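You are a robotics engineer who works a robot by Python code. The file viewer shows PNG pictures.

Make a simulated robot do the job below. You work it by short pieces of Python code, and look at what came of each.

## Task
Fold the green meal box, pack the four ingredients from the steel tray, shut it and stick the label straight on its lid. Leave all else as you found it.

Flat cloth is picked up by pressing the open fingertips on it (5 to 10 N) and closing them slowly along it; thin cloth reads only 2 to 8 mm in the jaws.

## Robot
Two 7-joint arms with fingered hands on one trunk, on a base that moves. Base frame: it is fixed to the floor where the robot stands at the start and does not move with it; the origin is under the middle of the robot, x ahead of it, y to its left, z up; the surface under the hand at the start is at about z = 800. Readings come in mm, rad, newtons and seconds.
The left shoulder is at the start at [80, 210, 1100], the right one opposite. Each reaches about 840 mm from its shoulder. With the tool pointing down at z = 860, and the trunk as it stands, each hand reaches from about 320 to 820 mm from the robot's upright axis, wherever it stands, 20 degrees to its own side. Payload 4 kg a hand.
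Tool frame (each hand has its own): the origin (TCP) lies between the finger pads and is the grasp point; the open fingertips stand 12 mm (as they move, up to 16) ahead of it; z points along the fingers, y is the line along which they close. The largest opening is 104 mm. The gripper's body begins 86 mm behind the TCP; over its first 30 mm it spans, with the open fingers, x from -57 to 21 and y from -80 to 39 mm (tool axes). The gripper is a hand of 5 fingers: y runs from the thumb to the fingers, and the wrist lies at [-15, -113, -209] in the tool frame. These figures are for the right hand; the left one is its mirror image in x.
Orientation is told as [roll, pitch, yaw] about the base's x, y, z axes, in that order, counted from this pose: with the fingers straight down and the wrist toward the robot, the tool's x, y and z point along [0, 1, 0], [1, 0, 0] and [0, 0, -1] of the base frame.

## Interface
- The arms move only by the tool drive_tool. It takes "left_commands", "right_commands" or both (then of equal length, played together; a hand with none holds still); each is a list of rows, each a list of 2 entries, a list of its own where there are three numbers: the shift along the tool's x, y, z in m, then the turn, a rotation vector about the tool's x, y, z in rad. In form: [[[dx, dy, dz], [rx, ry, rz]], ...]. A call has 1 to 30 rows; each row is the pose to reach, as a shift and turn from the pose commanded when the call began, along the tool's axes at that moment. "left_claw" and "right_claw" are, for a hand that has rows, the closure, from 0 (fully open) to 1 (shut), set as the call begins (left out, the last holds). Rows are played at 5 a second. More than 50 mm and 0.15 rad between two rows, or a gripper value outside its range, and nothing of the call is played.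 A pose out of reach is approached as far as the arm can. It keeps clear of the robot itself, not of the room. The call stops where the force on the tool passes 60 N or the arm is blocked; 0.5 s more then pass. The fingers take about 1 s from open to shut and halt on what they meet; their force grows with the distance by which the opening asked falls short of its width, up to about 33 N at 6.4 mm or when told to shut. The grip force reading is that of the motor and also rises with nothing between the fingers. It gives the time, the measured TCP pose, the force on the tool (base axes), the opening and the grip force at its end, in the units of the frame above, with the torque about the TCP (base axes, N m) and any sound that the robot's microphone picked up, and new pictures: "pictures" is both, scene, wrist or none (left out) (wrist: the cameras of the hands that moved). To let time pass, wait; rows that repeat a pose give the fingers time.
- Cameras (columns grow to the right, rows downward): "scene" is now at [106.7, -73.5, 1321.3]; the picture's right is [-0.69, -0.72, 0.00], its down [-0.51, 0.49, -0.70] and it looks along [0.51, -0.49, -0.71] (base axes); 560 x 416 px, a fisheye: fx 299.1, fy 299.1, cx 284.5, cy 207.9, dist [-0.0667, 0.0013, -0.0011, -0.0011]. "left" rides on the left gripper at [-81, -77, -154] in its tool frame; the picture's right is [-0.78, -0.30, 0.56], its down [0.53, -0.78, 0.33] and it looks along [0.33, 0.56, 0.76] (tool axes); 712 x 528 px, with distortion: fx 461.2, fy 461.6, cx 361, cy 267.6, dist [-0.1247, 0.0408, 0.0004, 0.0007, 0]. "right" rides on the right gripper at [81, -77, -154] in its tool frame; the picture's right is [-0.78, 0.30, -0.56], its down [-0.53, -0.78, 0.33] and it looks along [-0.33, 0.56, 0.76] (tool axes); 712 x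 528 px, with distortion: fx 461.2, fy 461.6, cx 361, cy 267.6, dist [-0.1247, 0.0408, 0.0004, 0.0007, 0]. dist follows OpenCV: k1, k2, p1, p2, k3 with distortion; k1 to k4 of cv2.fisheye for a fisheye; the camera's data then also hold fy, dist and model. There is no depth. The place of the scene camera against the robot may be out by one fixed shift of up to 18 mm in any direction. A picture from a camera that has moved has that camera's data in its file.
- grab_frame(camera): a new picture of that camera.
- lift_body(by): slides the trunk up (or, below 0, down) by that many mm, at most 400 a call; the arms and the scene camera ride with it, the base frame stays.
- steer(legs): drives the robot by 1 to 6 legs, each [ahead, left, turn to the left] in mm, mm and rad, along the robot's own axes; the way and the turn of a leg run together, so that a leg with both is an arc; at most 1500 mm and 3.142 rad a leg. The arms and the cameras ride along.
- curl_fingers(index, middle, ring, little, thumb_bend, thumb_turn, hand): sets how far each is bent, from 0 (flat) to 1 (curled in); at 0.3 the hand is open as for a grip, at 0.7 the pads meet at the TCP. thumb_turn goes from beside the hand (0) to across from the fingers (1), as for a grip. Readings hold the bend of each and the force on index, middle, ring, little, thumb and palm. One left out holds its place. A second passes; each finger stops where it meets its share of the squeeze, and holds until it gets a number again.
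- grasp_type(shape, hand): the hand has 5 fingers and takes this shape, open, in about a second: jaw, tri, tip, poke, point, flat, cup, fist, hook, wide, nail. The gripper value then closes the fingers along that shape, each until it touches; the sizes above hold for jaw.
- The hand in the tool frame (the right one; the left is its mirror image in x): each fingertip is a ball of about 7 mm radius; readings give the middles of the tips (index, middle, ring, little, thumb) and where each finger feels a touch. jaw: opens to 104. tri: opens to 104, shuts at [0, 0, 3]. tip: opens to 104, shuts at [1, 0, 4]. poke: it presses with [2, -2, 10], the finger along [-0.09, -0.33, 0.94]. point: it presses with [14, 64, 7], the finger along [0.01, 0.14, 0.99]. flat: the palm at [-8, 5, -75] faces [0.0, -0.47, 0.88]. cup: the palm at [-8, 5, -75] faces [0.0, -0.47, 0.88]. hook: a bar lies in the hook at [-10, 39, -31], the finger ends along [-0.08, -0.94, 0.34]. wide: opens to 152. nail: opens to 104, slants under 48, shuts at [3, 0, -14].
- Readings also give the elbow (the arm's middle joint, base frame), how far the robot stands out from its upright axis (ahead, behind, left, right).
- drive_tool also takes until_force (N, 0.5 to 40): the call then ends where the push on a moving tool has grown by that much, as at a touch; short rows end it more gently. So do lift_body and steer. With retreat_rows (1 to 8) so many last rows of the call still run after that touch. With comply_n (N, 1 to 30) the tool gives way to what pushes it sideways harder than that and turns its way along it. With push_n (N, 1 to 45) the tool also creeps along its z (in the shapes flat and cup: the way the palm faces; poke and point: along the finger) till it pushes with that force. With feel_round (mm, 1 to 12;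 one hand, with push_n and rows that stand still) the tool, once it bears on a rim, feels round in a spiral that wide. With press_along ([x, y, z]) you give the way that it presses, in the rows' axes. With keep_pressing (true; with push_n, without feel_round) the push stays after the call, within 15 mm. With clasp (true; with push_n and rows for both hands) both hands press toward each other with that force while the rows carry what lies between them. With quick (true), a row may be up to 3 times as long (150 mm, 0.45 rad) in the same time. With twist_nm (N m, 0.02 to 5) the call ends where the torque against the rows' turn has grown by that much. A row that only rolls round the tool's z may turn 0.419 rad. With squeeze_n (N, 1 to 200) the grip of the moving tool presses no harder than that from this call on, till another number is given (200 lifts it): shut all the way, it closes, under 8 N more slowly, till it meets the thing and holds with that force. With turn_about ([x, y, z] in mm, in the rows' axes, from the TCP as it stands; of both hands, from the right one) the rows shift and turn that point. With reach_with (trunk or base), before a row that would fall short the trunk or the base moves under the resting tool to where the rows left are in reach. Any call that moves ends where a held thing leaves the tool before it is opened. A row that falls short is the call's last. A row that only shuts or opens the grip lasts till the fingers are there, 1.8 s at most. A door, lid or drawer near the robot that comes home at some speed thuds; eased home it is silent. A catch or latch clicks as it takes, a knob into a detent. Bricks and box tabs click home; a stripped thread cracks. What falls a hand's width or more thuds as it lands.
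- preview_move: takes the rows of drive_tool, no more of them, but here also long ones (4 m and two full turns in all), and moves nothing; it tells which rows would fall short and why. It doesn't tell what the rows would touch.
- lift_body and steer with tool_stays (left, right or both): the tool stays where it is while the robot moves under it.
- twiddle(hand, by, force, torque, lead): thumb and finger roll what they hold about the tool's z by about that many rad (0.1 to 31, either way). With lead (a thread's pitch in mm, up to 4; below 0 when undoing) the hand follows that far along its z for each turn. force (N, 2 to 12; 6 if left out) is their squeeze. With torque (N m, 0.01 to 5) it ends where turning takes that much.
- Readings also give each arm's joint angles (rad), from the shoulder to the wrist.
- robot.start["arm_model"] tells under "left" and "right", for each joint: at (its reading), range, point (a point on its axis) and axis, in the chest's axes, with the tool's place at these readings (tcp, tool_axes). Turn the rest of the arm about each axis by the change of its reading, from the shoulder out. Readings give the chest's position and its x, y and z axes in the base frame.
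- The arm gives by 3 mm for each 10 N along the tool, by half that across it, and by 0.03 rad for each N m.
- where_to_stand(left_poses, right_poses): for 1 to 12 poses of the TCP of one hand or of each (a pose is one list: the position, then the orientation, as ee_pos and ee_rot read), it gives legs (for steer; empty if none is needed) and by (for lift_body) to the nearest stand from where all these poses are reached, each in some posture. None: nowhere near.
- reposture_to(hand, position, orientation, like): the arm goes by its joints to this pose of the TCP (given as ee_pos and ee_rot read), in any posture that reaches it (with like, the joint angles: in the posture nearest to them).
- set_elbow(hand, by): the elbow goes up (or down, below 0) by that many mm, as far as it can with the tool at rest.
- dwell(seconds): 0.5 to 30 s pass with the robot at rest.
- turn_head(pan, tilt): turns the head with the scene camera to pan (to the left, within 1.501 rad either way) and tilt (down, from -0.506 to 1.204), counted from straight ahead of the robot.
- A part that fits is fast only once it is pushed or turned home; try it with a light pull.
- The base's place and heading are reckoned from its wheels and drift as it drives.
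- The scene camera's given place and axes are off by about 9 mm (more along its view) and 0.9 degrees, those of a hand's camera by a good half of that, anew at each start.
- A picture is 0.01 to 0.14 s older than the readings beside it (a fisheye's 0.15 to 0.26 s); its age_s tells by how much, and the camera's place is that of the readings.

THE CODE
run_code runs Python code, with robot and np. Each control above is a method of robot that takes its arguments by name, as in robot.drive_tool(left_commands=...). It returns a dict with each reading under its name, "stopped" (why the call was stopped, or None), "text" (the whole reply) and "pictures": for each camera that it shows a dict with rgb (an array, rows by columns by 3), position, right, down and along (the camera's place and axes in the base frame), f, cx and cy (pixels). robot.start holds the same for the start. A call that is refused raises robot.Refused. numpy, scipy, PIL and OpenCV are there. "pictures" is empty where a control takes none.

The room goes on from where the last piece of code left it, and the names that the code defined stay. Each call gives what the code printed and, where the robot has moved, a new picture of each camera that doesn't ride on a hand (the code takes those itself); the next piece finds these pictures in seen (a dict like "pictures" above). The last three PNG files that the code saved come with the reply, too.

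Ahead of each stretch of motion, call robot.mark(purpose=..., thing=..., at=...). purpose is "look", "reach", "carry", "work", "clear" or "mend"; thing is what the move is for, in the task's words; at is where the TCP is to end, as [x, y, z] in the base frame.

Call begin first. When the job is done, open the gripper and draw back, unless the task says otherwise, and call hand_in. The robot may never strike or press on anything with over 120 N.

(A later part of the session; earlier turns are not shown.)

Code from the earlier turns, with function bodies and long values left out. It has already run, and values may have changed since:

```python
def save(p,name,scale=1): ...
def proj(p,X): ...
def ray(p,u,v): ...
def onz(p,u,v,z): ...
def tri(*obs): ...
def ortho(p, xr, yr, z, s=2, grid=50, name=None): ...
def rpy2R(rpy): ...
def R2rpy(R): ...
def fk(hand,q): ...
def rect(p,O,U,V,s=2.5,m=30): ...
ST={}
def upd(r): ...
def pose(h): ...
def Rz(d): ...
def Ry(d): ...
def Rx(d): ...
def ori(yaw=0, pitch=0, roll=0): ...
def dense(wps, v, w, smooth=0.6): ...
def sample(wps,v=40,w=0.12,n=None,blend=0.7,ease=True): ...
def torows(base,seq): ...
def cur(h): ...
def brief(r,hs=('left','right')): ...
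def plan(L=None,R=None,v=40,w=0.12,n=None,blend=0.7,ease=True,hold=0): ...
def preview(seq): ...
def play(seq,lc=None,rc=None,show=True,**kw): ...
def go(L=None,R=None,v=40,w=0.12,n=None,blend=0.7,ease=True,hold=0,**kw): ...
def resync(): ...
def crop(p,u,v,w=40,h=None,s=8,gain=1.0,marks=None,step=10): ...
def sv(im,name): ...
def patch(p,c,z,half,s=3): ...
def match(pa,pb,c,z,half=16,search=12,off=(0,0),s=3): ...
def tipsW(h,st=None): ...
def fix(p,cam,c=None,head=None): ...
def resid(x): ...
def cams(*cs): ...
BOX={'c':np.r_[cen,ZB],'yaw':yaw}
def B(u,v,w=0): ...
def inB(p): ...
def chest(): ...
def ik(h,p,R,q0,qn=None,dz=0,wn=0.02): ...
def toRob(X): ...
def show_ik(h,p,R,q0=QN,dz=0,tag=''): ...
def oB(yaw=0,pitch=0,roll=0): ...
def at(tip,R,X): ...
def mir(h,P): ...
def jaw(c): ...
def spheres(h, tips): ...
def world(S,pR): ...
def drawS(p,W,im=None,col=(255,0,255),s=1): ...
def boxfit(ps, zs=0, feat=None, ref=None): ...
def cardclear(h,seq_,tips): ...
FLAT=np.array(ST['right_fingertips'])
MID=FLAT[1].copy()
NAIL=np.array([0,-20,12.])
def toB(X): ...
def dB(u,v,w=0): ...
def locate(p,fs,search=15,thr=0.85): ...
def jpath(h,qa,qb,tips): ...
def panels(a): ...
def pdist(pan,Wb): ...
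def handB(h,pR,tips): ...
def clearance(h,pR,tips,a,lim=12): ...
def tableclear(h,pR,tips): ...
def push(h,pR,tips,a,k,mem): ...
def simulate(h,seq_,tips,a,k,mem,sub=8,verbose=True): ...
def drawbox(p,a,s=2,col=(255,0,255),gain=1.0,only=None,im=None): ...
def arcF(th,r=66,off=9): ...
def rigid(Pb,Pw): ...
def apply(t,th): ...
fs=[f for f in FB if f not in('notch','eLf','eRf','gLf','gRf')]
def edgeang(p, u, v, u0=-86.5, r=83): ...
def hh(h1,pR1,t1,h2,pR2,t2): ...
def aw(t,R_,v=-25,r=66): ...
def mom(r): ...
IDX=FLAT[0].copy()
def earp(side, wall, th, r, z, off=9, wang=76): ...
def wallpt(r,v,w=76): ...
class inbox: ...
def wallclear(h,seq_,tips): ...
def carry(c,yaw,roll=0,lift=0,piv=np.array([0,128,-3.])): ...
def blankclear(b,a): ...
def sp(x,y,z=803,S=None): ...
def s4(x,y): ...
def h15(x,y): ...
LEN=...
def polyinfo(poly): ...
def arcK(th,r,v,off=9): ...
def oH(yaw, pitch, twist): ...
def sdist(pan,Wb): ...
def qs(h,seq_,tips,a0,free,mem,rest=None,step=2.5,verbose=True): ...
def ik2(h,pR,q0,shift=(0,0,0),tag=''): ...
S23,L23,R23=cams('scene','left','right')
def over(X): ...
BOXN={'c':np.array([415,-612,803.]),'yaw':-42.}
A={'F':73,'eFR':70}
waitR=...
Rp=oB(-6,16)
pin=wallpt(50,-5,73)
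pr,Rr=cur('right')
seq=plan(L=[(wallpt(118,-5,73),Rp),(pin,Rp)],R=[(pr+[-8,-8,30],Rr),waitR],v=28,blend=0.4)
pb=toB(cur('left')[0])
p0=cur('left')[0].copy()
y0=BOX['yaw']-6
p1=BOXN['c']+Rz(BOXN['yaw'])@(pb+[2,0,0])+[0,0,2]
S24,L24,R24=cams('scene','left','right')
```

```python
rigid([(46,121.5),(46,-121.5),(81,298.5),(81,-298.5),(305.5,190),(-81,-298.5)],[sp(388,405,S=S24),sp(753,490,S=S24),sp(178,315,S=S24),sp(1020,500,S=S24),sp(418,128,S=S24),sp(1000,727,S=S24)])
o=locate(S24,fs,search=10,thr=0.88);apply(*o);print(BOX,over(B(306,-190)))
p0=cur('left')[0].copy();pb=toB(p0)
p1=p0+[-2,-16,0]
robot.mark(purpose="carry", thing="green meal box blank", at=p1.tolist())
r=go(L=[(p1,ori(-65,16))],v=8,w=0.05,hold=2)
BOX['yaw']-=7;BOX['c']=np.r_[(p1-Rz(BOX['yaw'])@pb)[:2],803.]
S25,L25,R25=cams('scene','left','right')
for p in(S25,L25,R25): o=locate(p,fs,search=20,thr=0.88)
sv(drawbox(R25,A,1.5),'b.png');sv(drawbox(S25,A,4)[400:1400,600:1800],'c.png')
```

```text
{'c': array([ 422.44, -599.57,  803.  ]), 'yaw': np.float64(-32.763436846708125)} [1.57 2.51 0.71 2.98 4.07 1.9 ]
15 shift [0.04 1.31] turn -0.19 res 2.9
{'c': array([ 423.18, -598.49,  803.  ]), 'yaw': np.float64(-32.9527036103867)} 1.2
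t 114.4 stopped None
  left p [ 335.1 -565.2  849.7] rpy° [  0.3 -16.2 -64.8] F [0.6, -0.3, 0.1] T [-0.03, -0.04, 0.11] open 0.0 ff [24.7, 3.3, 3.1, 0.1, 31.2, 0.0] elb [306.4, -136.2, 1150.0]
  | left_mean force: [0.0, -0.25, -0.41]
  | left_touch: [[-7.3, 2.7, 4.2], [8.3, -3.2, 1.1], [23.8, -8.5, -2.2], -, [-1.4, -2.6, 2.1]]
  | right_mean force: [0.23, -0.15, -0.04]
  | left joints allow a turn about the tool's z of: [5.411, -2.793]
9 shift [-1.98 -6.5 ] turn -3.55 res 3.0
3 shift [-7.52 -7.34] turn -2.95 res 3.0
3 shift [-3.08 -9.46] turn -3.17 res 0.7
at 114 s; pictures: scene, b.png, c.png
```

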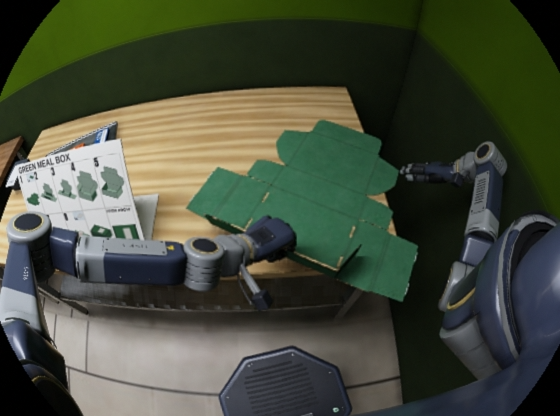

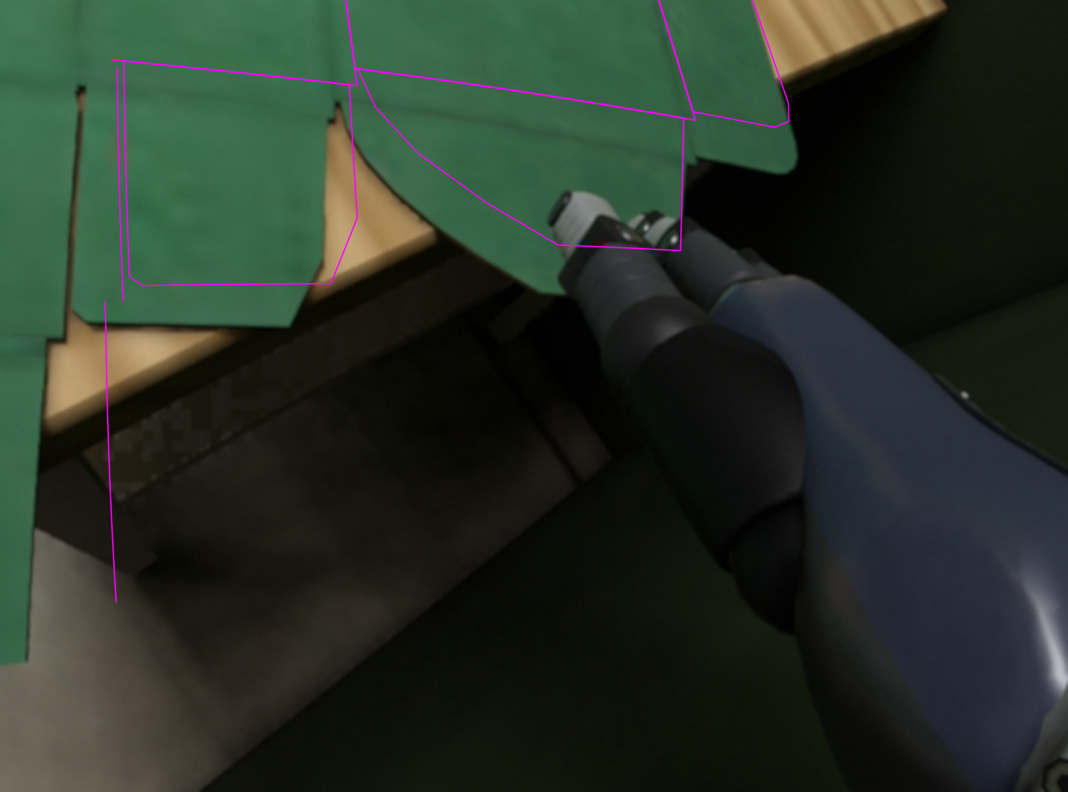

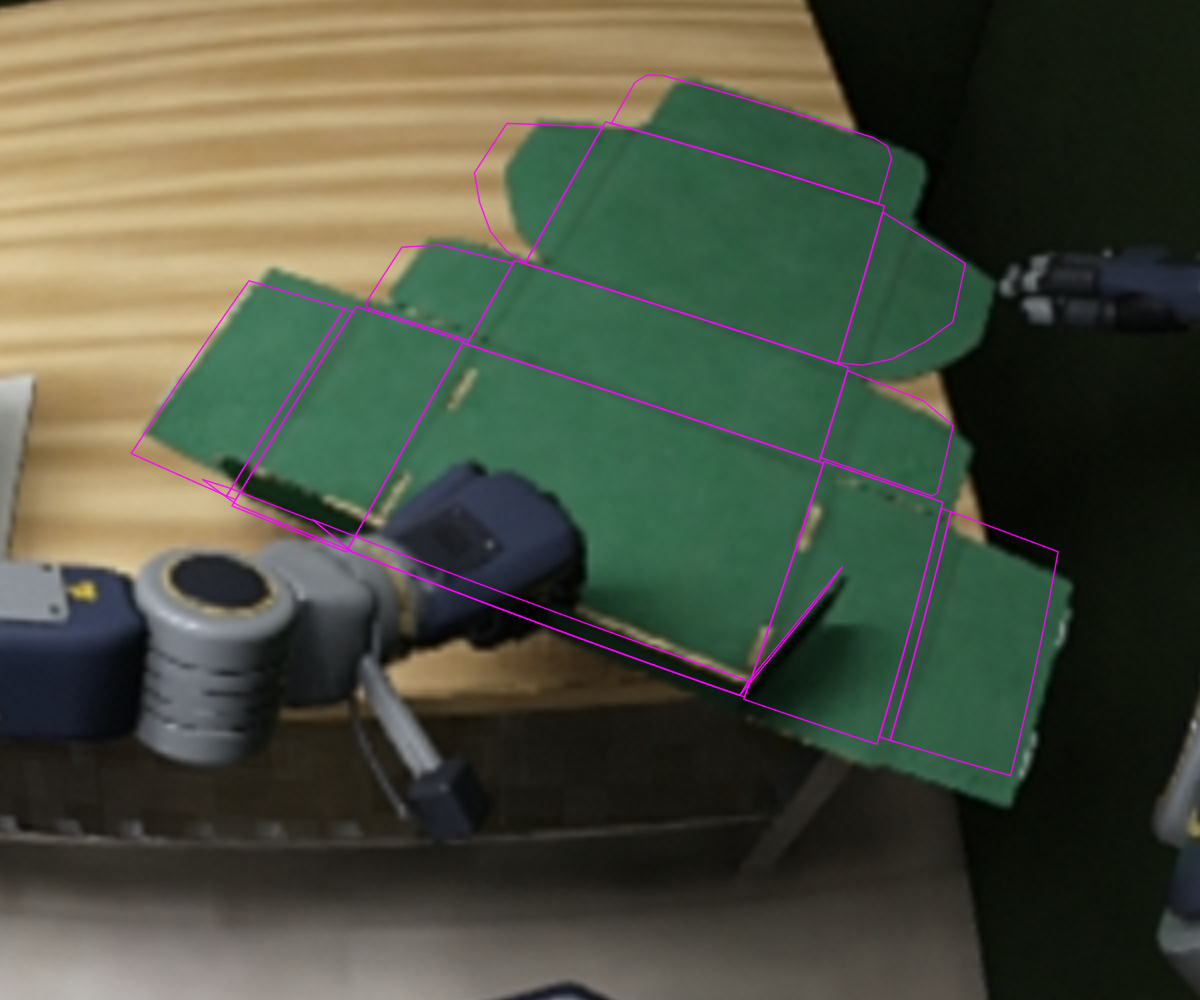

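```python
apply((-2.5,-7.5),-3.35);print(BOX,over(B(306,-190)),over(B(243,-190)))
p,R=cur('left')
Rh=oB(-15,22)
hp=at(NAIL,Rh,B(-42,-15,0));print(toB(hp[0]),clearance('left',hp,jaw(.85),{**A,'K':138},15))
robot.mark(purpose="reach", thing="base of the green meal box", at=hp[0].tolist())
r=go(L=[(p,R)],n=1,lc=0.78,show=False)
seq=plan(L=[(p-R[:,2]*58,R),(B(-75,-10,118),oB(-18,20)),at(NAIL,Rh,B(-55,-15,95)),at(NAIL,Rh,B(-42,-15,12))],v=32,blend=0.35,hold=1)
print([clearance('left',s,jaw(.68),A,3) for s in seq['left']])
```

```text
{'c': array([ 407.83, -628.65,  803.  ]), 'yaw': np.float64(-43.3027036103867)} 70.0 38.7
[-28.43 -18.64  18.62] {'base': (2.6, 'T1.0'), 'F': (-5.1, 'T0.3'), 'K': (8.8, 'R0.6'), 'lid': (-3.8, 'R0.3'), 'tuck': (10.3, 'wrist')}
[{}, {}, {}, {}, {}, {}, {'F': (-3.4, 'T0.4')}, {'F': (-5.6, 'T0.4')}, {'F': (-5.6, 'T0.4')}]
at 116 s; pictures: scene
```

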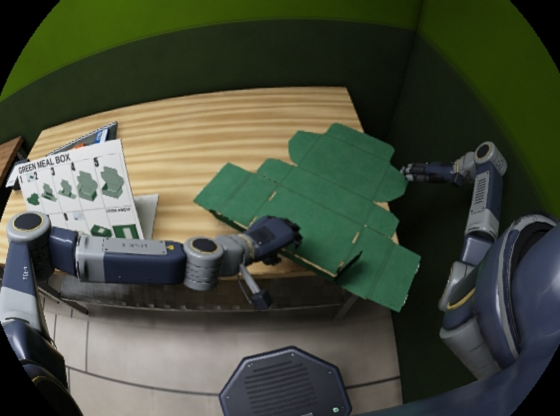

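```python
NS=np.array([0,-14,12.]);Rh=oB(-15,20)
hp=at(NS,Rh,B(-31,-15,0));print(toB(hp[0]),clearance('left',hp,jaw(.95),{**A,'K':138},15))
r=go(L=[(p-R[:,2]*58,R),(B(-70,-10,112),oB(-18,19))],v=34,blend=0.35,show=False)
r=go(L=[at(NS,Rh,B(-36,-15,80)),at(NS,Rh,B(-31,-15,7))],v=30,blend=0.35,lc=0.95,show=False)
dn=(Rh.T@np.array([0,0,-1.])).tolist()
r=go(L=[at(NS,Rh,B(-31,-15,3))],n=4,ease=False,push_n=22,press_along=dn,keep_pressing=True)
S26,L26,R26=cams('scene','left','right')
for p in(S26,L26,R26): o=locate(p,fs,search=12,thr=0.88)
sv(drawbox(R26,A,1.5),'b.png');sv(drawbox(S26,A,4)[400:1400,600:1800],'c.png')
```

```text
[-22.26 -17.34  16.06] {'base': (2.2, 'T1.0'), 'F': (3.6, 'wrist'), 'K': (4.0, 'R0.5'), 'lid': (-4.8, 'palm'), 'tuck': (0.6, 'wrist')}
  ! left off by [-0.   1.3 -8.3]
t 120.1 stopped None
  left p [ 379.7 -624.7  813.8] rpy° [  0.3 -20.3 -58.6] F [-1.8, 5.6, 18.3] T [0.08, 0.14, -0.01] open 10.1 ff [0.0, 0.0, 0.0, 0.0, 18.1, 0.0] elb [291.3, -191.1, 1095.6]
  | left_touch: [-, -, -, -, [-4.2, -6.8, 10.2]]
  | left joints allow a turn about the tool's z of: [5.585, -2.967]
few [] []
few [] []
few [] []
at 120 s; pictures: scene, b.png, c.png
```

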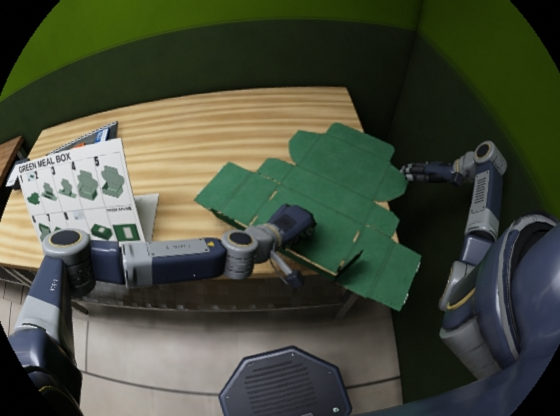

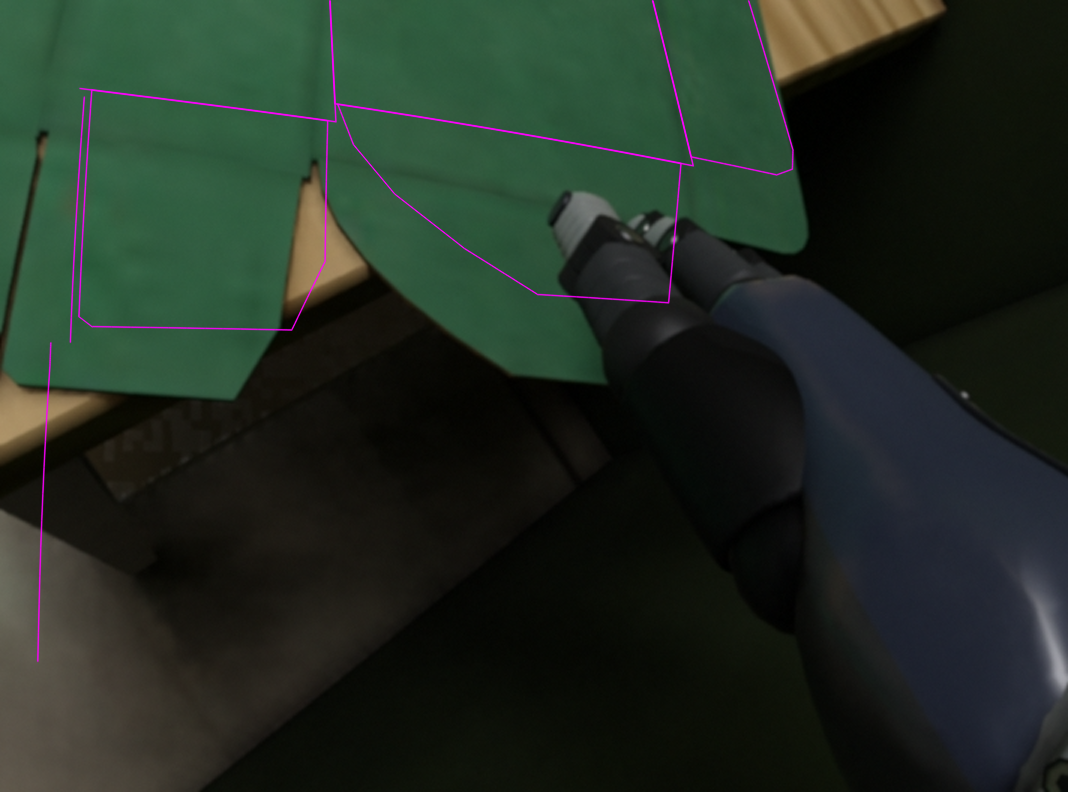

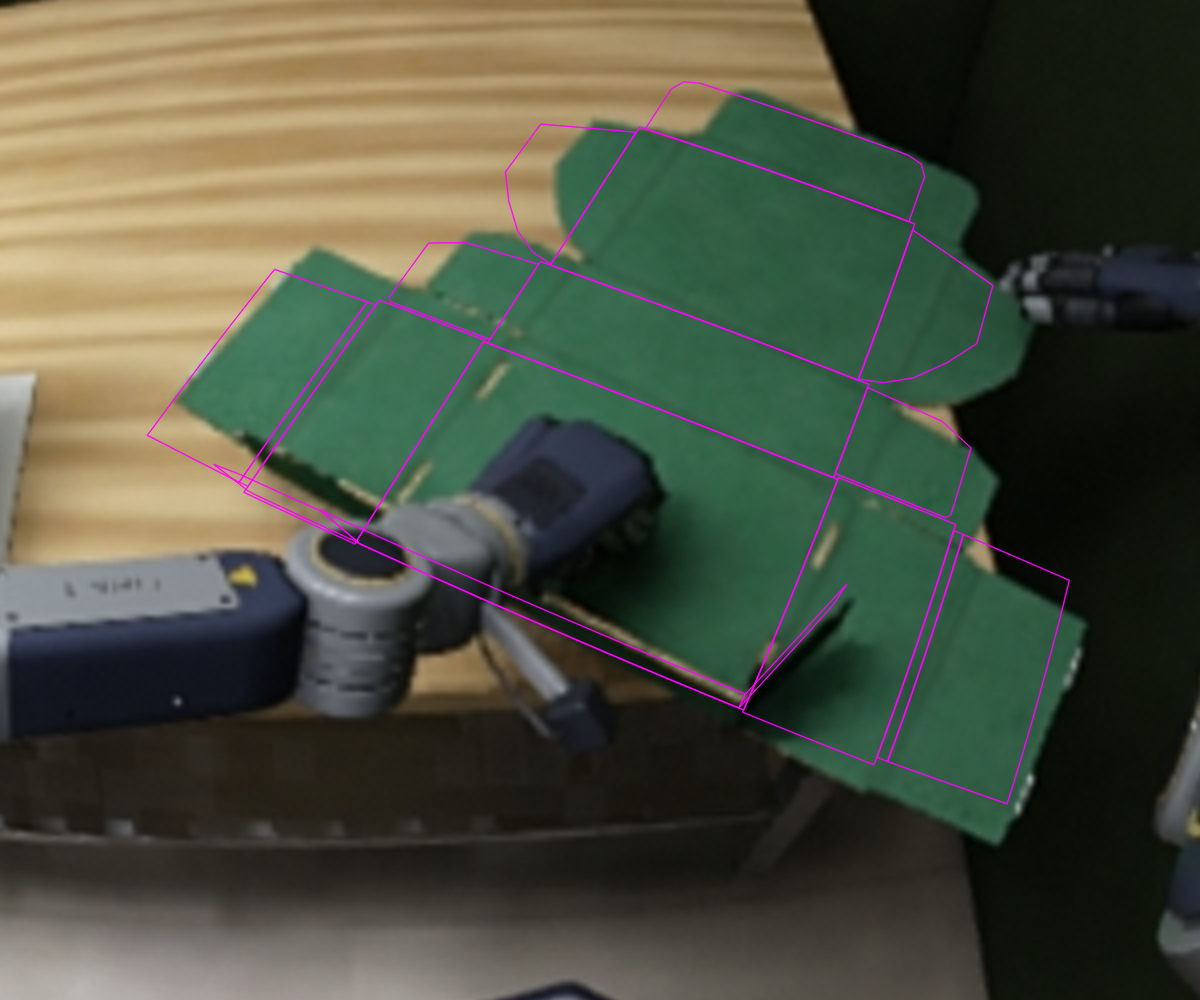

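```python
rigid([(46,121.5),(46,-121.5),(81,298.5),(81,-298.5),(305.5,190),(-81,-298.5)],[sp(492,380,S=S26),sp(826,546,S=S26),sp(316,248,S=S26),sp(1086,625,S=S26),sp(595,121,S=S26),sp(1000,845,S=S26)])
o=locate(S26,fs,search=10,thr=0.88);apply(*o)
for p in(L26,R26): locate(p,fs,search=10,thr=0.88)
print(BOX,over(B(306,-190)),over(B(243,-190)),over(B(243,-117)),over(B(151,-207)));print(toB(tipsW('right')),toB(tipsW('left')[4]))
def chk(h,pR,tips,a,lim=15): return (tableclear(h,pR,tips),wallclear(h,[pR],tips)[0],clearance(h,pR,tips,a,lim))
for yw,pt,X in((50,-8,(262,-215,20)),(50,-8,(262,-215,-17)),(52,-5,(270,-190,-18)),(58,0,(270,-165,-18)),(62,0,(265,-145,-5))):
    pR=at(MID,oB(yw,pt,5),B(*X));print(yw,X,chk('right',pR,FLAT,A));show_ik('right',*pR,q0=np.array(ST['right_joint angles']))
```

```text
{'c': array([ 401.75, -637.7 ,  803.  ]), 'yaw': np.float64(-48.75405834515414)} [1.39 0.84 1.29 2.26 3.26 1.97]
12 shift [0.84 2.  ] turn -0.11 res 2.7
3 shift [2.52 0.64] turn -0.37 res 5.6
3 shift [ 1.37 -1.71] turn -0.09 res 2.8
{'c': array([ 403.81, -637.01,  803.  ]), 'yaw': np.float64(-48.863050739264466)} 94.1 57.6 -1.9 18.2
[[ 265.04 -161.07   56.61]
 [ 288.92 -162.5    47.23]
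 [ 302.18 -183.2    46.04]
 [ 315.93 -209.08   63.34]
 [ 224.97 -181.29   84.87]] [-29.74  -9.07   8.53]
50 (262, -215, 20) ((69.9, 'I1.0'), 49, {})
 right err 0.0 0.0 q [ 1.31  0.44 -0.41  1.31  0.63 -1.48 -0.91] elb [  98. -320.  975.] wr [ 279. -551. 1040.]
50 (262, -215, -17) ((52.7, 'T1.0'), 49, {'dR': (11.3, 'I1.0')})
 right err 0.0 0.0 q [ 1.31  0.42 -0.41  1.21  0.63 -1.38 -0.97] elb [  96. -314.  973.] wr [ 279. -551. 1003.]
52 (270, -190, -18) ((39.3, 'T1.0'), 55, {'dR': (-4.3, 'I0.9')})
 right err 0.0 0.0 q [ 1.26  0.43 -0.41  1.16  0.68 -1.32 -1.  ] elb [ 102. -316.  974.] wr [ 293. -547.  992.]
58 (270, -165, -18) ((25.9, 'T1.0'), 50, {'dR': (-9.0, 'I0.7')})
 right err 0.0 0.0 q [ 1.23  0.46 -0.4   1.06  0.8  -1.28 -1.16] elb [ 108. -323.  978.] wr [ 300. -554.  974.]
62 (265, -145, -5) ((12.4, 'I1.0'), 56, {'dR': (-8.0, 'R1.0')})
 right err 0.0 0.0 q [ 1.2   0.49 -0.42  1.07  0.82 -1.32 -1.17] elb [ 113. -329.  981.] wr [ 316. -551.  987.]
at 120 s; pictures: none, as the robot has not moved
```

```python
insK=[at(MID,oB(53,-8,5),B(276,-205,46)),at(MID,oB(50,-8,5),B(266,-216,20)),at(MID,oB(50,-8,5),B(264,-214,-15)),at(MID,oB(54,-4,3),B(266,-180,-19))]
wpsK=[at(MID,oB(59,0,0),B(262,-158,-8)),at(MID,oB(65,2,0),B(252,-145,18))]+[at(IDX,oH(yw,pt,tw),arcK(t,r_,v_)) for t,r_,v_,yw,pt,tw in((22,134,-136,72,4,0),(38,128,-126,79,6,0),(56,122,-120,85,8,0),(76,114,-117,90,8,0),(97,108,-114,92,8,4),(118,104,-111,92,6,12),(138,102,-108,90,4,20))]
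qs('right',insK[2:]+wpsK,FLAT,A,['K','lid','dR','eKR'],['K','lid','dR','eKR','tuck','dL','eKL'],step=3)
seq=plan(R=insK,v=22,blend=0.35);print([chk('right',s,FLAT,A,6) for s in seq['right']])
preview({'right':insK+wpsK})
```

```text
1 {'K': 0, 'lid': 0, 'dR': 5, 'eKR': 0} {'dR': (-0.1, 'I0.8')} tab 29.6 wall 64
2 {'K': 3, 'lid': -1, 'dR': 12, 'eKR': 0} {'dR': (-0.2, 'I0.6')} tab 19.2 wall 72
3 {'K': 11, 'lid': 3, 'dR': 18, 'eKR': 0} {'dR': (-0.2, 'I0.6')} tab 21.3 wall 65
4 {'K': 18, 'lid': 5, 'dR': 23, 'eKR': -1} {'dR': (-0.4, 'I0.5')} tab 34.0 wall 56
5 {'K': 33, 'lid': 10, 'dR': 20, 'eKR': -1} {'lid': (2.2, 'I1.0'), 'dR': (-0.1, 'I0.4')} tab 63.3 wall 53
6 {'K': 52, 'lid': 11, 'dR': 10, 'eKR': 0} {'lid': (0.0, 'I1.0'), 'dR': (-0.1, 'I1.0')} tab 88.0 wall 57
7 {'K': 73, 'lid': 10, 'dR': 1, 'eKR': 0} {'lid': (-0.2, 'I1.0'), 'dR': (-0.2, 'I1.0')} tab 100.4 wall 72
8 {'K': 95, 'lid': 8, 'dR': -6, 'eKR': 0} {'lid': (-0.5, 'I1.0'), 'dR': (-0.1, 'T0.7')} tab 98.8 wall 91
9 {'K': 121, 'lid': -7, 'dR': -16, 'eKR': 0} {'lid': (2.4, 'I1.0'), 'dR': (-1.7, 'T0.7')} tab 82.9 wall 112
10 {'K': 144, 'lid': -28, 'dR': -16, 'eKR': 0} {'lid': (0.8, 'I1.0'), 'dR': (-4.6, 'I0.2')} tab 56.3 wall 133
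[((69.9, 'I1.0'), 39, {}), ((78.8, 'I1.0'), 39, {}), ((80.3, 'I1.0'), 41, {}), ((73.0, 'I1.0'), 45, {}), ((64.2, 'T1.0'), 47, {}), ((51.7, 'T1.0'), 50, {'dR': (5.8, 'I1.0')}), ((37.0, 'T1.0'), 60, {'dR': (-2.1, 'I0.9')}), ((29.6, 'T1.0'), 64, {'dR': (-5.2, 'I0.8')})]
every row is in reach
right fingertips at the last pose, as now bent (base frame): [[334.0, -722.0, 877.0], [354.0, -733.0, 866.0], [354.0, -756.0, 858.0], [352.0, -789.0, 866.0], [288.0, -726.0, 905.0]]
at 120 s; pictures: scene
```

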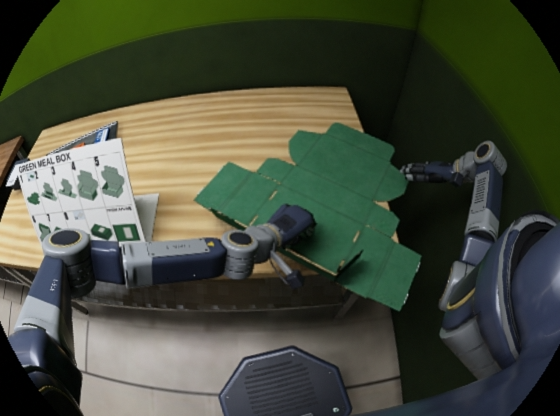

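```python
robot.mark(purpose="reach", thing="lid of the green meal box", at=insK[-1][0].tolist())
r=upd(robot.curl_fingers(thumb_bend=0.9,thumb_turn=0.8,hand='right'));print(r['right_fingertips'],r['right_bend'],r['right_shape'],r['right_finger forces'],r['left_force'])
PAD=np.array(r['right_fingertips'])
R27,=cams('right');sv(drawS(R27,world(spheres('right',PAD)[0][:75],pose('right')),s=1),'a.png')
```

```text
[[11.7, 95.4, -26.0], [-10.8, 106.2, -19.9], [-32.2, 93.4, -20.2], [-54.9, 75.1, -35.6], [43.8, 27.1, -28.7]] [0.0, 0.0, 0.02, 0.01, 0.98, 0.3] fingers [0.0, 0.1, 0.0, 0.0, 0.1, 0.0] [1.1, 0.0, 22.6]
at 122 s; pictures: scene, a.png
```

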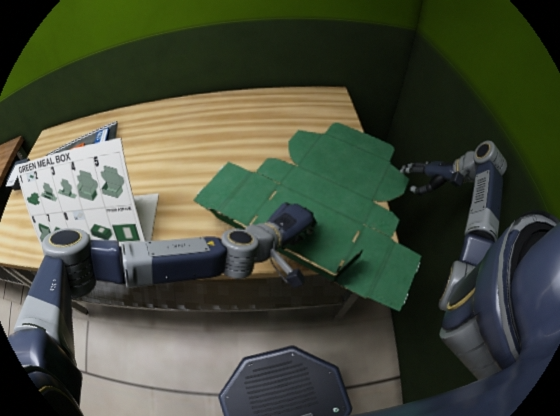

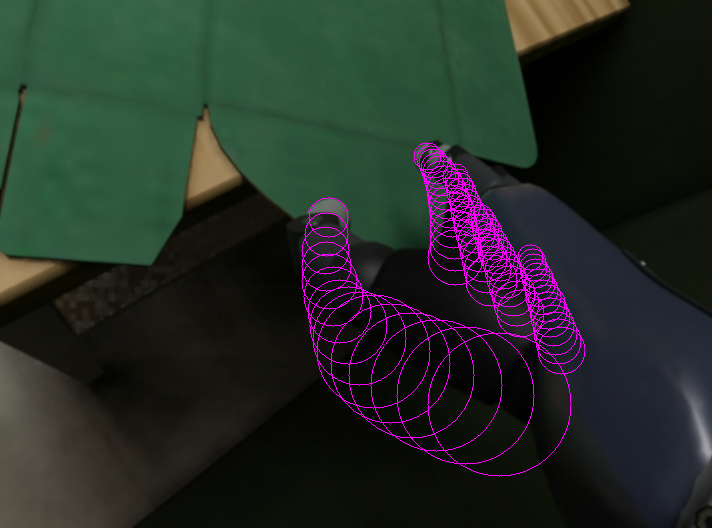

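```python
r=go(R=insK[:3],v=24,blend=0.35);print(r['right_fingertips'],r['right_bend'])
PAD=np.array(r['right_fingertips'])
S27,R27=cams('scene','right');sv(drawS(R27,world(spheres('right',PAD)[0][60:75],pose('right')),s=1),'a.png');sv(crop(S27,440,190,70,50,7,1.8),'b.png')
```

```text
t 123.8 stopped None
  right p [ 308.2 -967.3  783.8] rpy° [5.  7.9 1.3] F [0.3, 0.3, -0.2] T [0.01, -0.02, -0.02] open 60.3 ff [0.0, 0.1, 0.1, 0.0, 0.0, 0.0] elb [45.6, -760.5, 973.0]
  | left_touch: [-, -, -, -, [-3.7, -12.1, 10.9]]
  | right joints allow a turn about the tool's z of: [3.142, -1.396]
[[11.7, 95.4, -26.0], [-10.8, 106.2, -19.9], [-32.2, 93.4, -20.2], [-54.9, 75.1, -35.6], [44.5, 28.8, -31.2]] [0.0, 0.0, 0.01, 0.01, 0.96, 0.32]
at 124 s; pictures: scene, a.png, b.png
```

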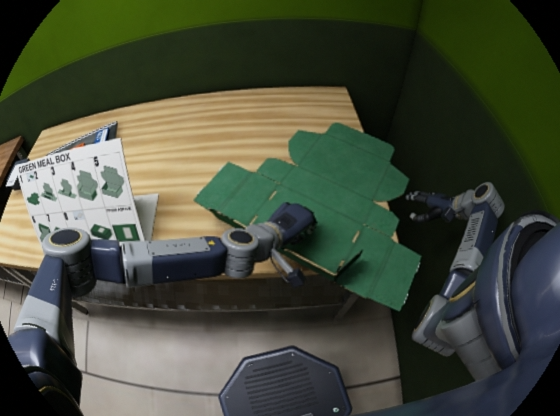

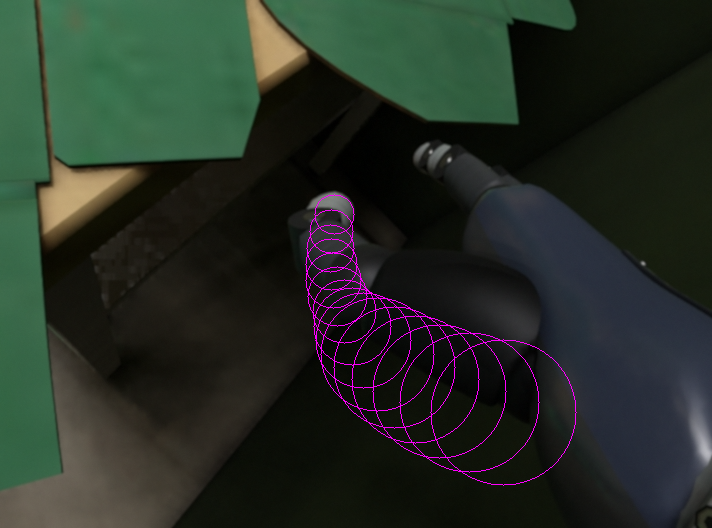

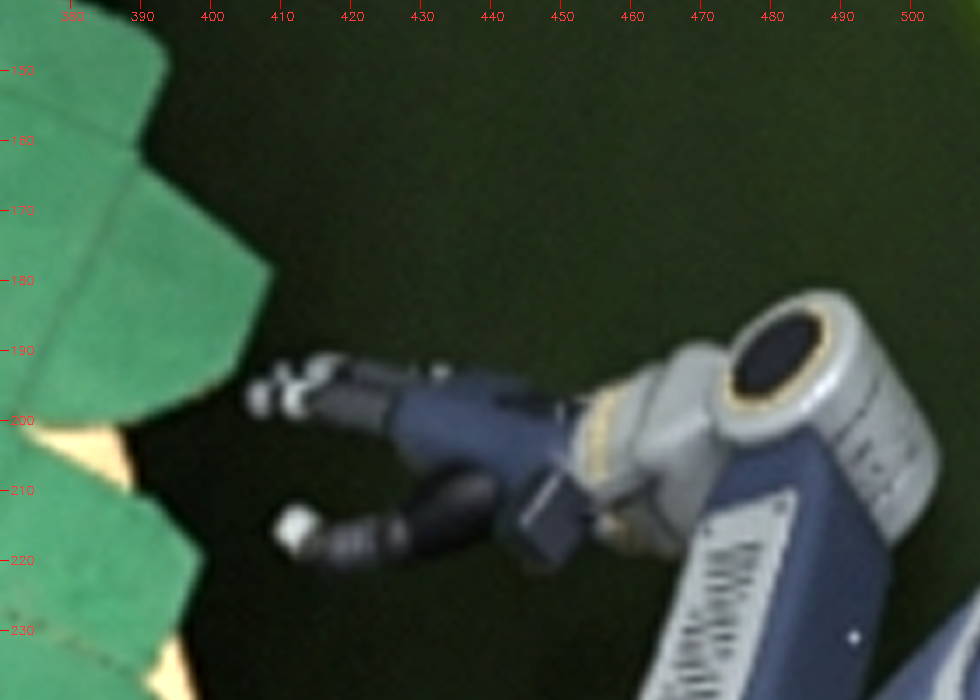

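```python
wpsK=[at(MID,oB(59,0,0),B(262,-158,-8)),at(MID,oB(65,2,0),B(252,-145,18))]+[at(IDX,oH(yw,pt,tw),arcK(t,r_,v_)) for t,r_,v_,yw,pt,tw in((22,134,-136,72,4,0),(38,128,-126,79,6,0),(56,120,-119,86,8,0),(76,111,-115,93,9,2),(97,103,-113,98,9,10),(118,98,-111,98,6,22),(137,96,-109,96,3,32))]
qs('right',insK[2:]+wpsK,PAD,A,['K','lid','dR','eKR'],['K','lid','dR','eKR','tuck','dL','eKL'],step=3)
preview({'right':insK[3:]+wpsK})
```

```text
1 {'K': 0, 'lid': -1, 'dR': 8, 'eKR': 0} {'dR': (-0.1, 'I0.8')} tab 29.2 wall 64
2 {'K': 5, 'lid': 0, 'dR': 13, 'eKR': 0} {'dR': (-0.2, 'I0.6')} tab 17.5 wall 72
3 {'K': 12, 'lid': 3, 'dR': 21, 'eKR': 0} {'dR': (-0.3, 'I0.5')} tab 23.5 wall 65
4 {'K': 19, 'lid': 6, 'dR': 23, 'eKR': -1} {'dR': (-0.4, 'I0.5')} tab 34.6 wall 56
5 {'K': 34, 'lid': 10, 'dR': 21, 'eKR': 0} {'dR': (-0.2, 'I0.6')} tab 63.4 wall 53
6 {'K': 52, 'lid': 12, 'dR': 11, 'eKR': 0} {'lid': (0.5, 'I1.0'), 'dR': (-0.2, 'I0.7')} tab 85.3 wall 57
7 {'K': 73, 'lid': 10, 'dR': 0, 'eKR': 0} {'lid': (-0.3, 'I1.0'), 'dR': (-0.2, 'I1.0')} tab 94.9 wall 64
8 {'K': 94, 'lid': 9, 'dR': 0, 'eKR': 0} {'lid': (-0.5, 'I1.0'), 'dR': (-0.0, 'I1.0')} tab 86.9 wall 75
9 {'K': 115, 'lid': 9, 'dR': 0, 'eKR': 0} {'lid': (-0.5, 'I1.0'), 'dR': (0.9, 'I1.0')} tab 66.5 wall 96
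10 {'K': 134, 'lid': 4, 'dR': -9, 'eKR': 0} {'K': (-0.1, 'M1.0'), 'lid': (-0.7, 'I1.0'), 'dR': (-0.2, 'T1.0')} tab 42.3 wall 114
every row is in reach
right fingertips at the last pose, as now bent (base frame): [[337.0, -727.0, 874.0], [355.0, -736.0, 859.0], [355.0, -759.0, 849.0], [354.0, -792.0, 852.0], [267.0, -740.0, 896.0]]
at 124 s; pictures: scene
```

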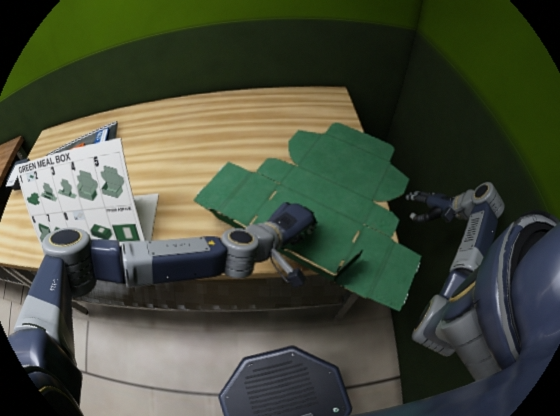

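```python
robot.mark(purpose="work", thing="back wall and lid of the green meal box", at=wpsK[5][0].tolist())
r=go(R=insK[3:]+wpsK[:6],v=22,w=0.1,blend=0.5,hold=1);print(r['left_force'],toB(tipsW('right')))
S28,L28,R28=cams('scene','left','right')
a={**A,'K':73,'lid':10}
sv(drawbox(L28,a,1.5,gain=1.4),'a.png');sv(drawbox(R28,a,1.5),'b.png');sv(drawbox(S28,a,4)[300:1400,600:1900],'c.png')
```

```text
t 127.2 stopped None
  right p [ 339.1 -875.8  869. ] rpy° [ 1.7 -8.9 43. ] F [0.6, 0.7, -0.9] T [0.01, 0.02, 0.01] open 60.6 ff [0.0, 0.0, 0.1, 0.0, 0.1, 0.0] elb [52.1, -777.0, 982.8]
  | left_touch: [-, -, -, -, [-3.7, -14.6, 11.8]]
  | right joints allow a turn about the tool's z of: [2.793, -2.094]
[0.7, 1.9, 21.5] [[ 123.45 -116.07  106.83]
 [ 145.37 -103.64  101.84]
 [ 166.52 -113.85  100.23]
 [ 190.94 -135.16  111.25]
 [  91.65 -184.37  101.2 ]]
at 127 s; pictures: scene, a.png, b.png, c.png
```

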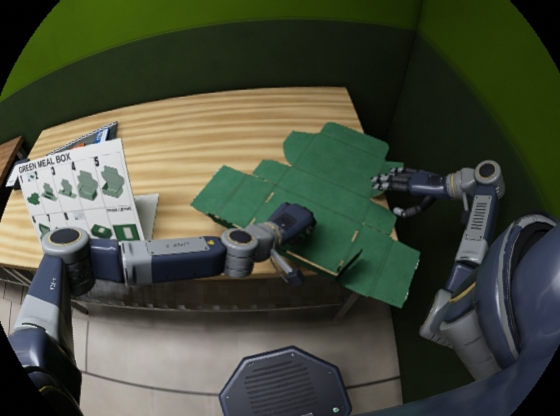

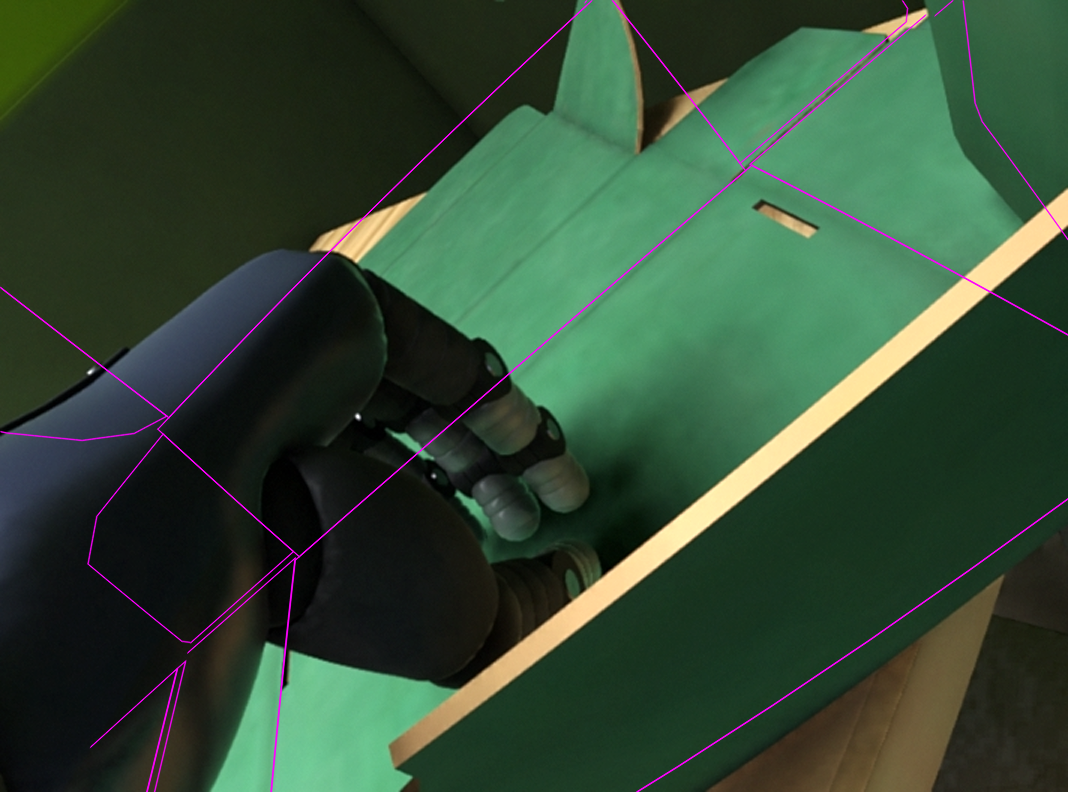

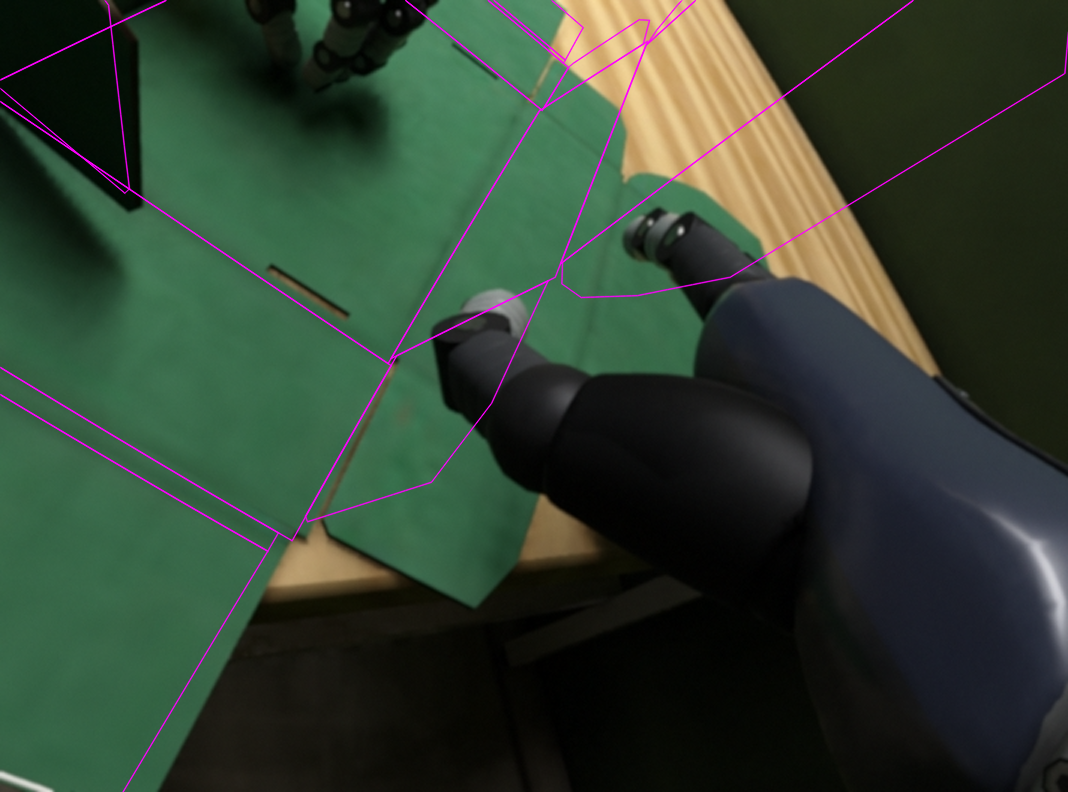

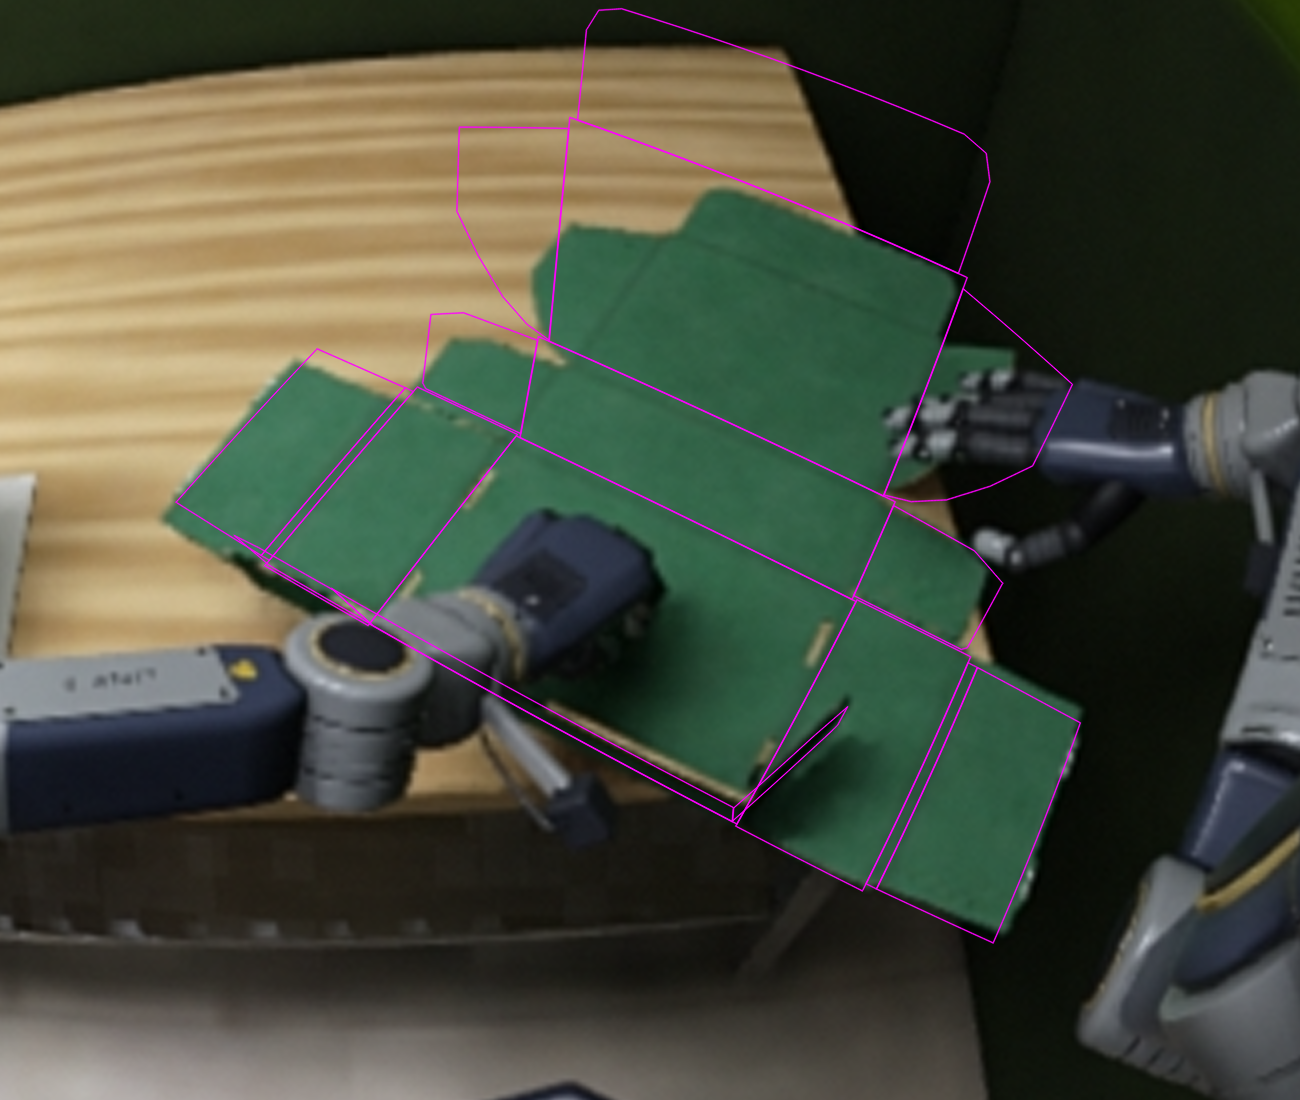

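```python
BOX['yaw']+=2.3
o=locate(S28,[f for f in fs if f not in('dR','vR')],search=16,thr=0.88);apply(*o)
for p in(S28,L28,R28): locate(p,[f for f in fs if f not in('dR','vR')],search=10,thr=0.88)
print(BOX,[over(B(u,-117)) for u in(243,280,310,338)])
Xf=tri((S28,(600+1015)/4-.4,(300+350)/4-.4),(L28,*h15(578,0)));print(toB(Xf[0]),Xf[1])
for d_ in (40,50,60): print(d_,proj(inB(S28),np.array([[306,-117-73*np.cos(np.radians(d_)),73*np.sin(np.radians(d_))]]))*4-[600,300])
```

```text
11 shift [-4.29  2.25] turn 0.20 res 2.5
11 shift [0.   0.02] turn 0.00 res 2.6
3 shift [-2.39  2.02] turn -0.27 res 2.7
7 shift [-0.95 -5.91] turn 0.18 res 2.6
{'c': array([ 402.5 , -632.35,  803.  ]), 'yaw': np.float64(-46.36563159743953)} [-12.0, 8.1, 24.4, 39.6]
[ 315.67 -171.69   43.47] [0.9050484536868982, 0.9050484536869814]
40 [[1012.61  353.38]]
50 [[1005.01  340.14]]
60 [[994.81 327.56]]
at 127 s; pictures: none, as the robot has not moved
```

```python
apply((-0.5,-1),0);A['dR']=41
back=[at(MID,oB(75,4,0),B(190,-165,112)),at(MID,oB(56,-6,6),B(250,-205,80)),at(MID,oB(48,-8,8),B(275,-205,25)),at(MID,oB(48,-6,8),B(280,-185,-14))]
insK=[at(MID,oB(55,-2,8),B(302,-142,-16)),at(MID,oB(63,0,8),B(326,-101,-14))]
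up=[at(MID,oB(65,0,6),B(323,-97,9)),at(MID,oB(69,2,3),B(288,-88,25)),at(MID,oB(73,4,0),B(245,-84,33))]
wpsK=[at(IDX,oH(yw,pt,tw),arcK(t,r_,v_)) for t,r_,v_,yw,pt,tw in((26,124,-92,77,5,0),(42,120,-93,82,7,0),(58,116,-95,87,8,0),(76,110,-97,92,9,2),(97,103,-99,96,9,10),(118,98,-101,96,6,20),(136,96,-102,94,3,30))]
for s in sample([cur('right')]+back+insK+up[:1],v=22,blend=0.35): print(chk('right',s,PAD,A,8))
LEN['K']=400;LEN['dR']=100
qs('right',insK+up+wpsK,PAD,A,['K','lid','dR','eKR'],['K','lid','dR','eKR','tuck','dL','eKL'],rest={'dR':41},step=3)
LEN['K']=250;LEN['dR']=160
preview({'right':back+insK+up+wpsK})
```

```text
((97.3, 'R1.0'), 61, {})
((102.3, 'R1.0'), 54, {})
((107.6, 'M1.0'), 48, {})
((102.5, 'M1.0'), 45, {})
((98.2, 'M1.0'), 43, {})
((98.7, 'M1.0'), 41, {})
((90.2, 'I1.0'), 42, {})
((76.1, 'I1.0'), 45, {})
((65.0, 'I1.0'), 48, {})
((48.4, 'T1.0'), 53, {})
((32.8, 'T1.0'), 59, {})
((24.9, 'T1.0'), 58, {})
((18.3, 'T1.0'), 57, {})
((13.3, 'I1.0'), 54, {'lid': (1.4, 'I1.0'), 'dR': (0.5, 'I1.0')})
((4.9, 'I1.0'), 52, {'lid': (-8.6, 'I0.9'), 'dR': (-8.6, 'I0.8')})
((4.9, 'I1.0'), 53, {'lid': (-8.2, 'M1.0'), 'tuck': (0.1, 'R1.0'), 'dR': (-10.5, 'I0.1')})
((13.6, 'M1.0'), 55, {'lid': (0.4, 'R1.0'), 'tuck': (2.2, 'R1.0'), 'dR': (-10.4, 'M0.1')})
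1 {'K': 3, 'lid': 4, 'dR': 40, 'eKR': 0} {'lid': (-0.1, 'I0.7'), 'dR': (-0.1, 'I0.7')} tab 1.1 wall 50
2 {'K': 7, 'lid': 8, 'dR': 41, 'eKR': 0} {'lid': (-0.1, 'I0.6'), 'dR': (-0.1, 'I0.6')} tab 13.6 wall 55
3 {'K': 13, 'lid': 12, 'dR': 40, 'eKR': -1} {'lid': (-0.2, 'I0.6'), 'dR': (-0.2, 'I0.6')} tab 21.8 wall 74
4 {'K': 22, 'lid': 13, 'dR': 40, 'eKR': -1} {'lid': (-0.3, 'I0.6'), 'dR': (-0.3, 'I0.6')} tab 29.3 wall 92
5 {'K': 28, 'lid': 13, 'dR': 40, 'eKR': 0} {'lid': (-0.3, 'I0.6'), 'eKR': (1.8, 'T0.9'), 'dR': (-0.3, 'I0.6')} tab 37.2 wall 86
6 {'K': 40, 'lid': 19, 'dR': 41, 'eKR': 0} {'lid': (-0.4, 'I0.6'), 'dR': (-0.4, 'I0.6')} tab 64.5 wall 80
7 {'K': 53, 'lid': 22, 'dR': 41, 'eKR': 0} {'lid': (-0.4, 'I0.7'), 'dR': (-0.4, 'I0.7')} tab 84.5 wall 79
8 {'K': 71, 'lid': 17, 'dR': 41, 'eKR': 0} {'lid': (-0.6, 'I1.0'), 'dR': (0.6, 'I0.8')} tab 93.9 wall 83
9 {'K': 93, 'lid': 15, 'dR': 41, 'eKR': 0} {'lid': (-0.9, 'I1.0'), 'dR': (3.4, 'I0.8')} tab 86.9 wall 90
10 {'K': 114, 'lid': 13, 'dR': 42, 'eKR': 0} {'lid': (-0.9, 'I1.0')} tab 67.8 wall 108
11 {'K': 132, 'lid': 12, 'dR': 42, 'eKR': 0} {'K': (-0.1, 'M1.0'), 'lid': (-0.8, 'I1.0')} tab 44.6 wall 122
every row is in reach
right fingertips at the last pose, as now bent (base frame): [[345.0, -721.0, 875.0], [363.0, -731.0, 860.0], [364.0, -753.0, 851.0], [363.0, -787.0, 855.0], [273.0, -736.0, 895.0]]
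at 127 s; pictures: scene
```

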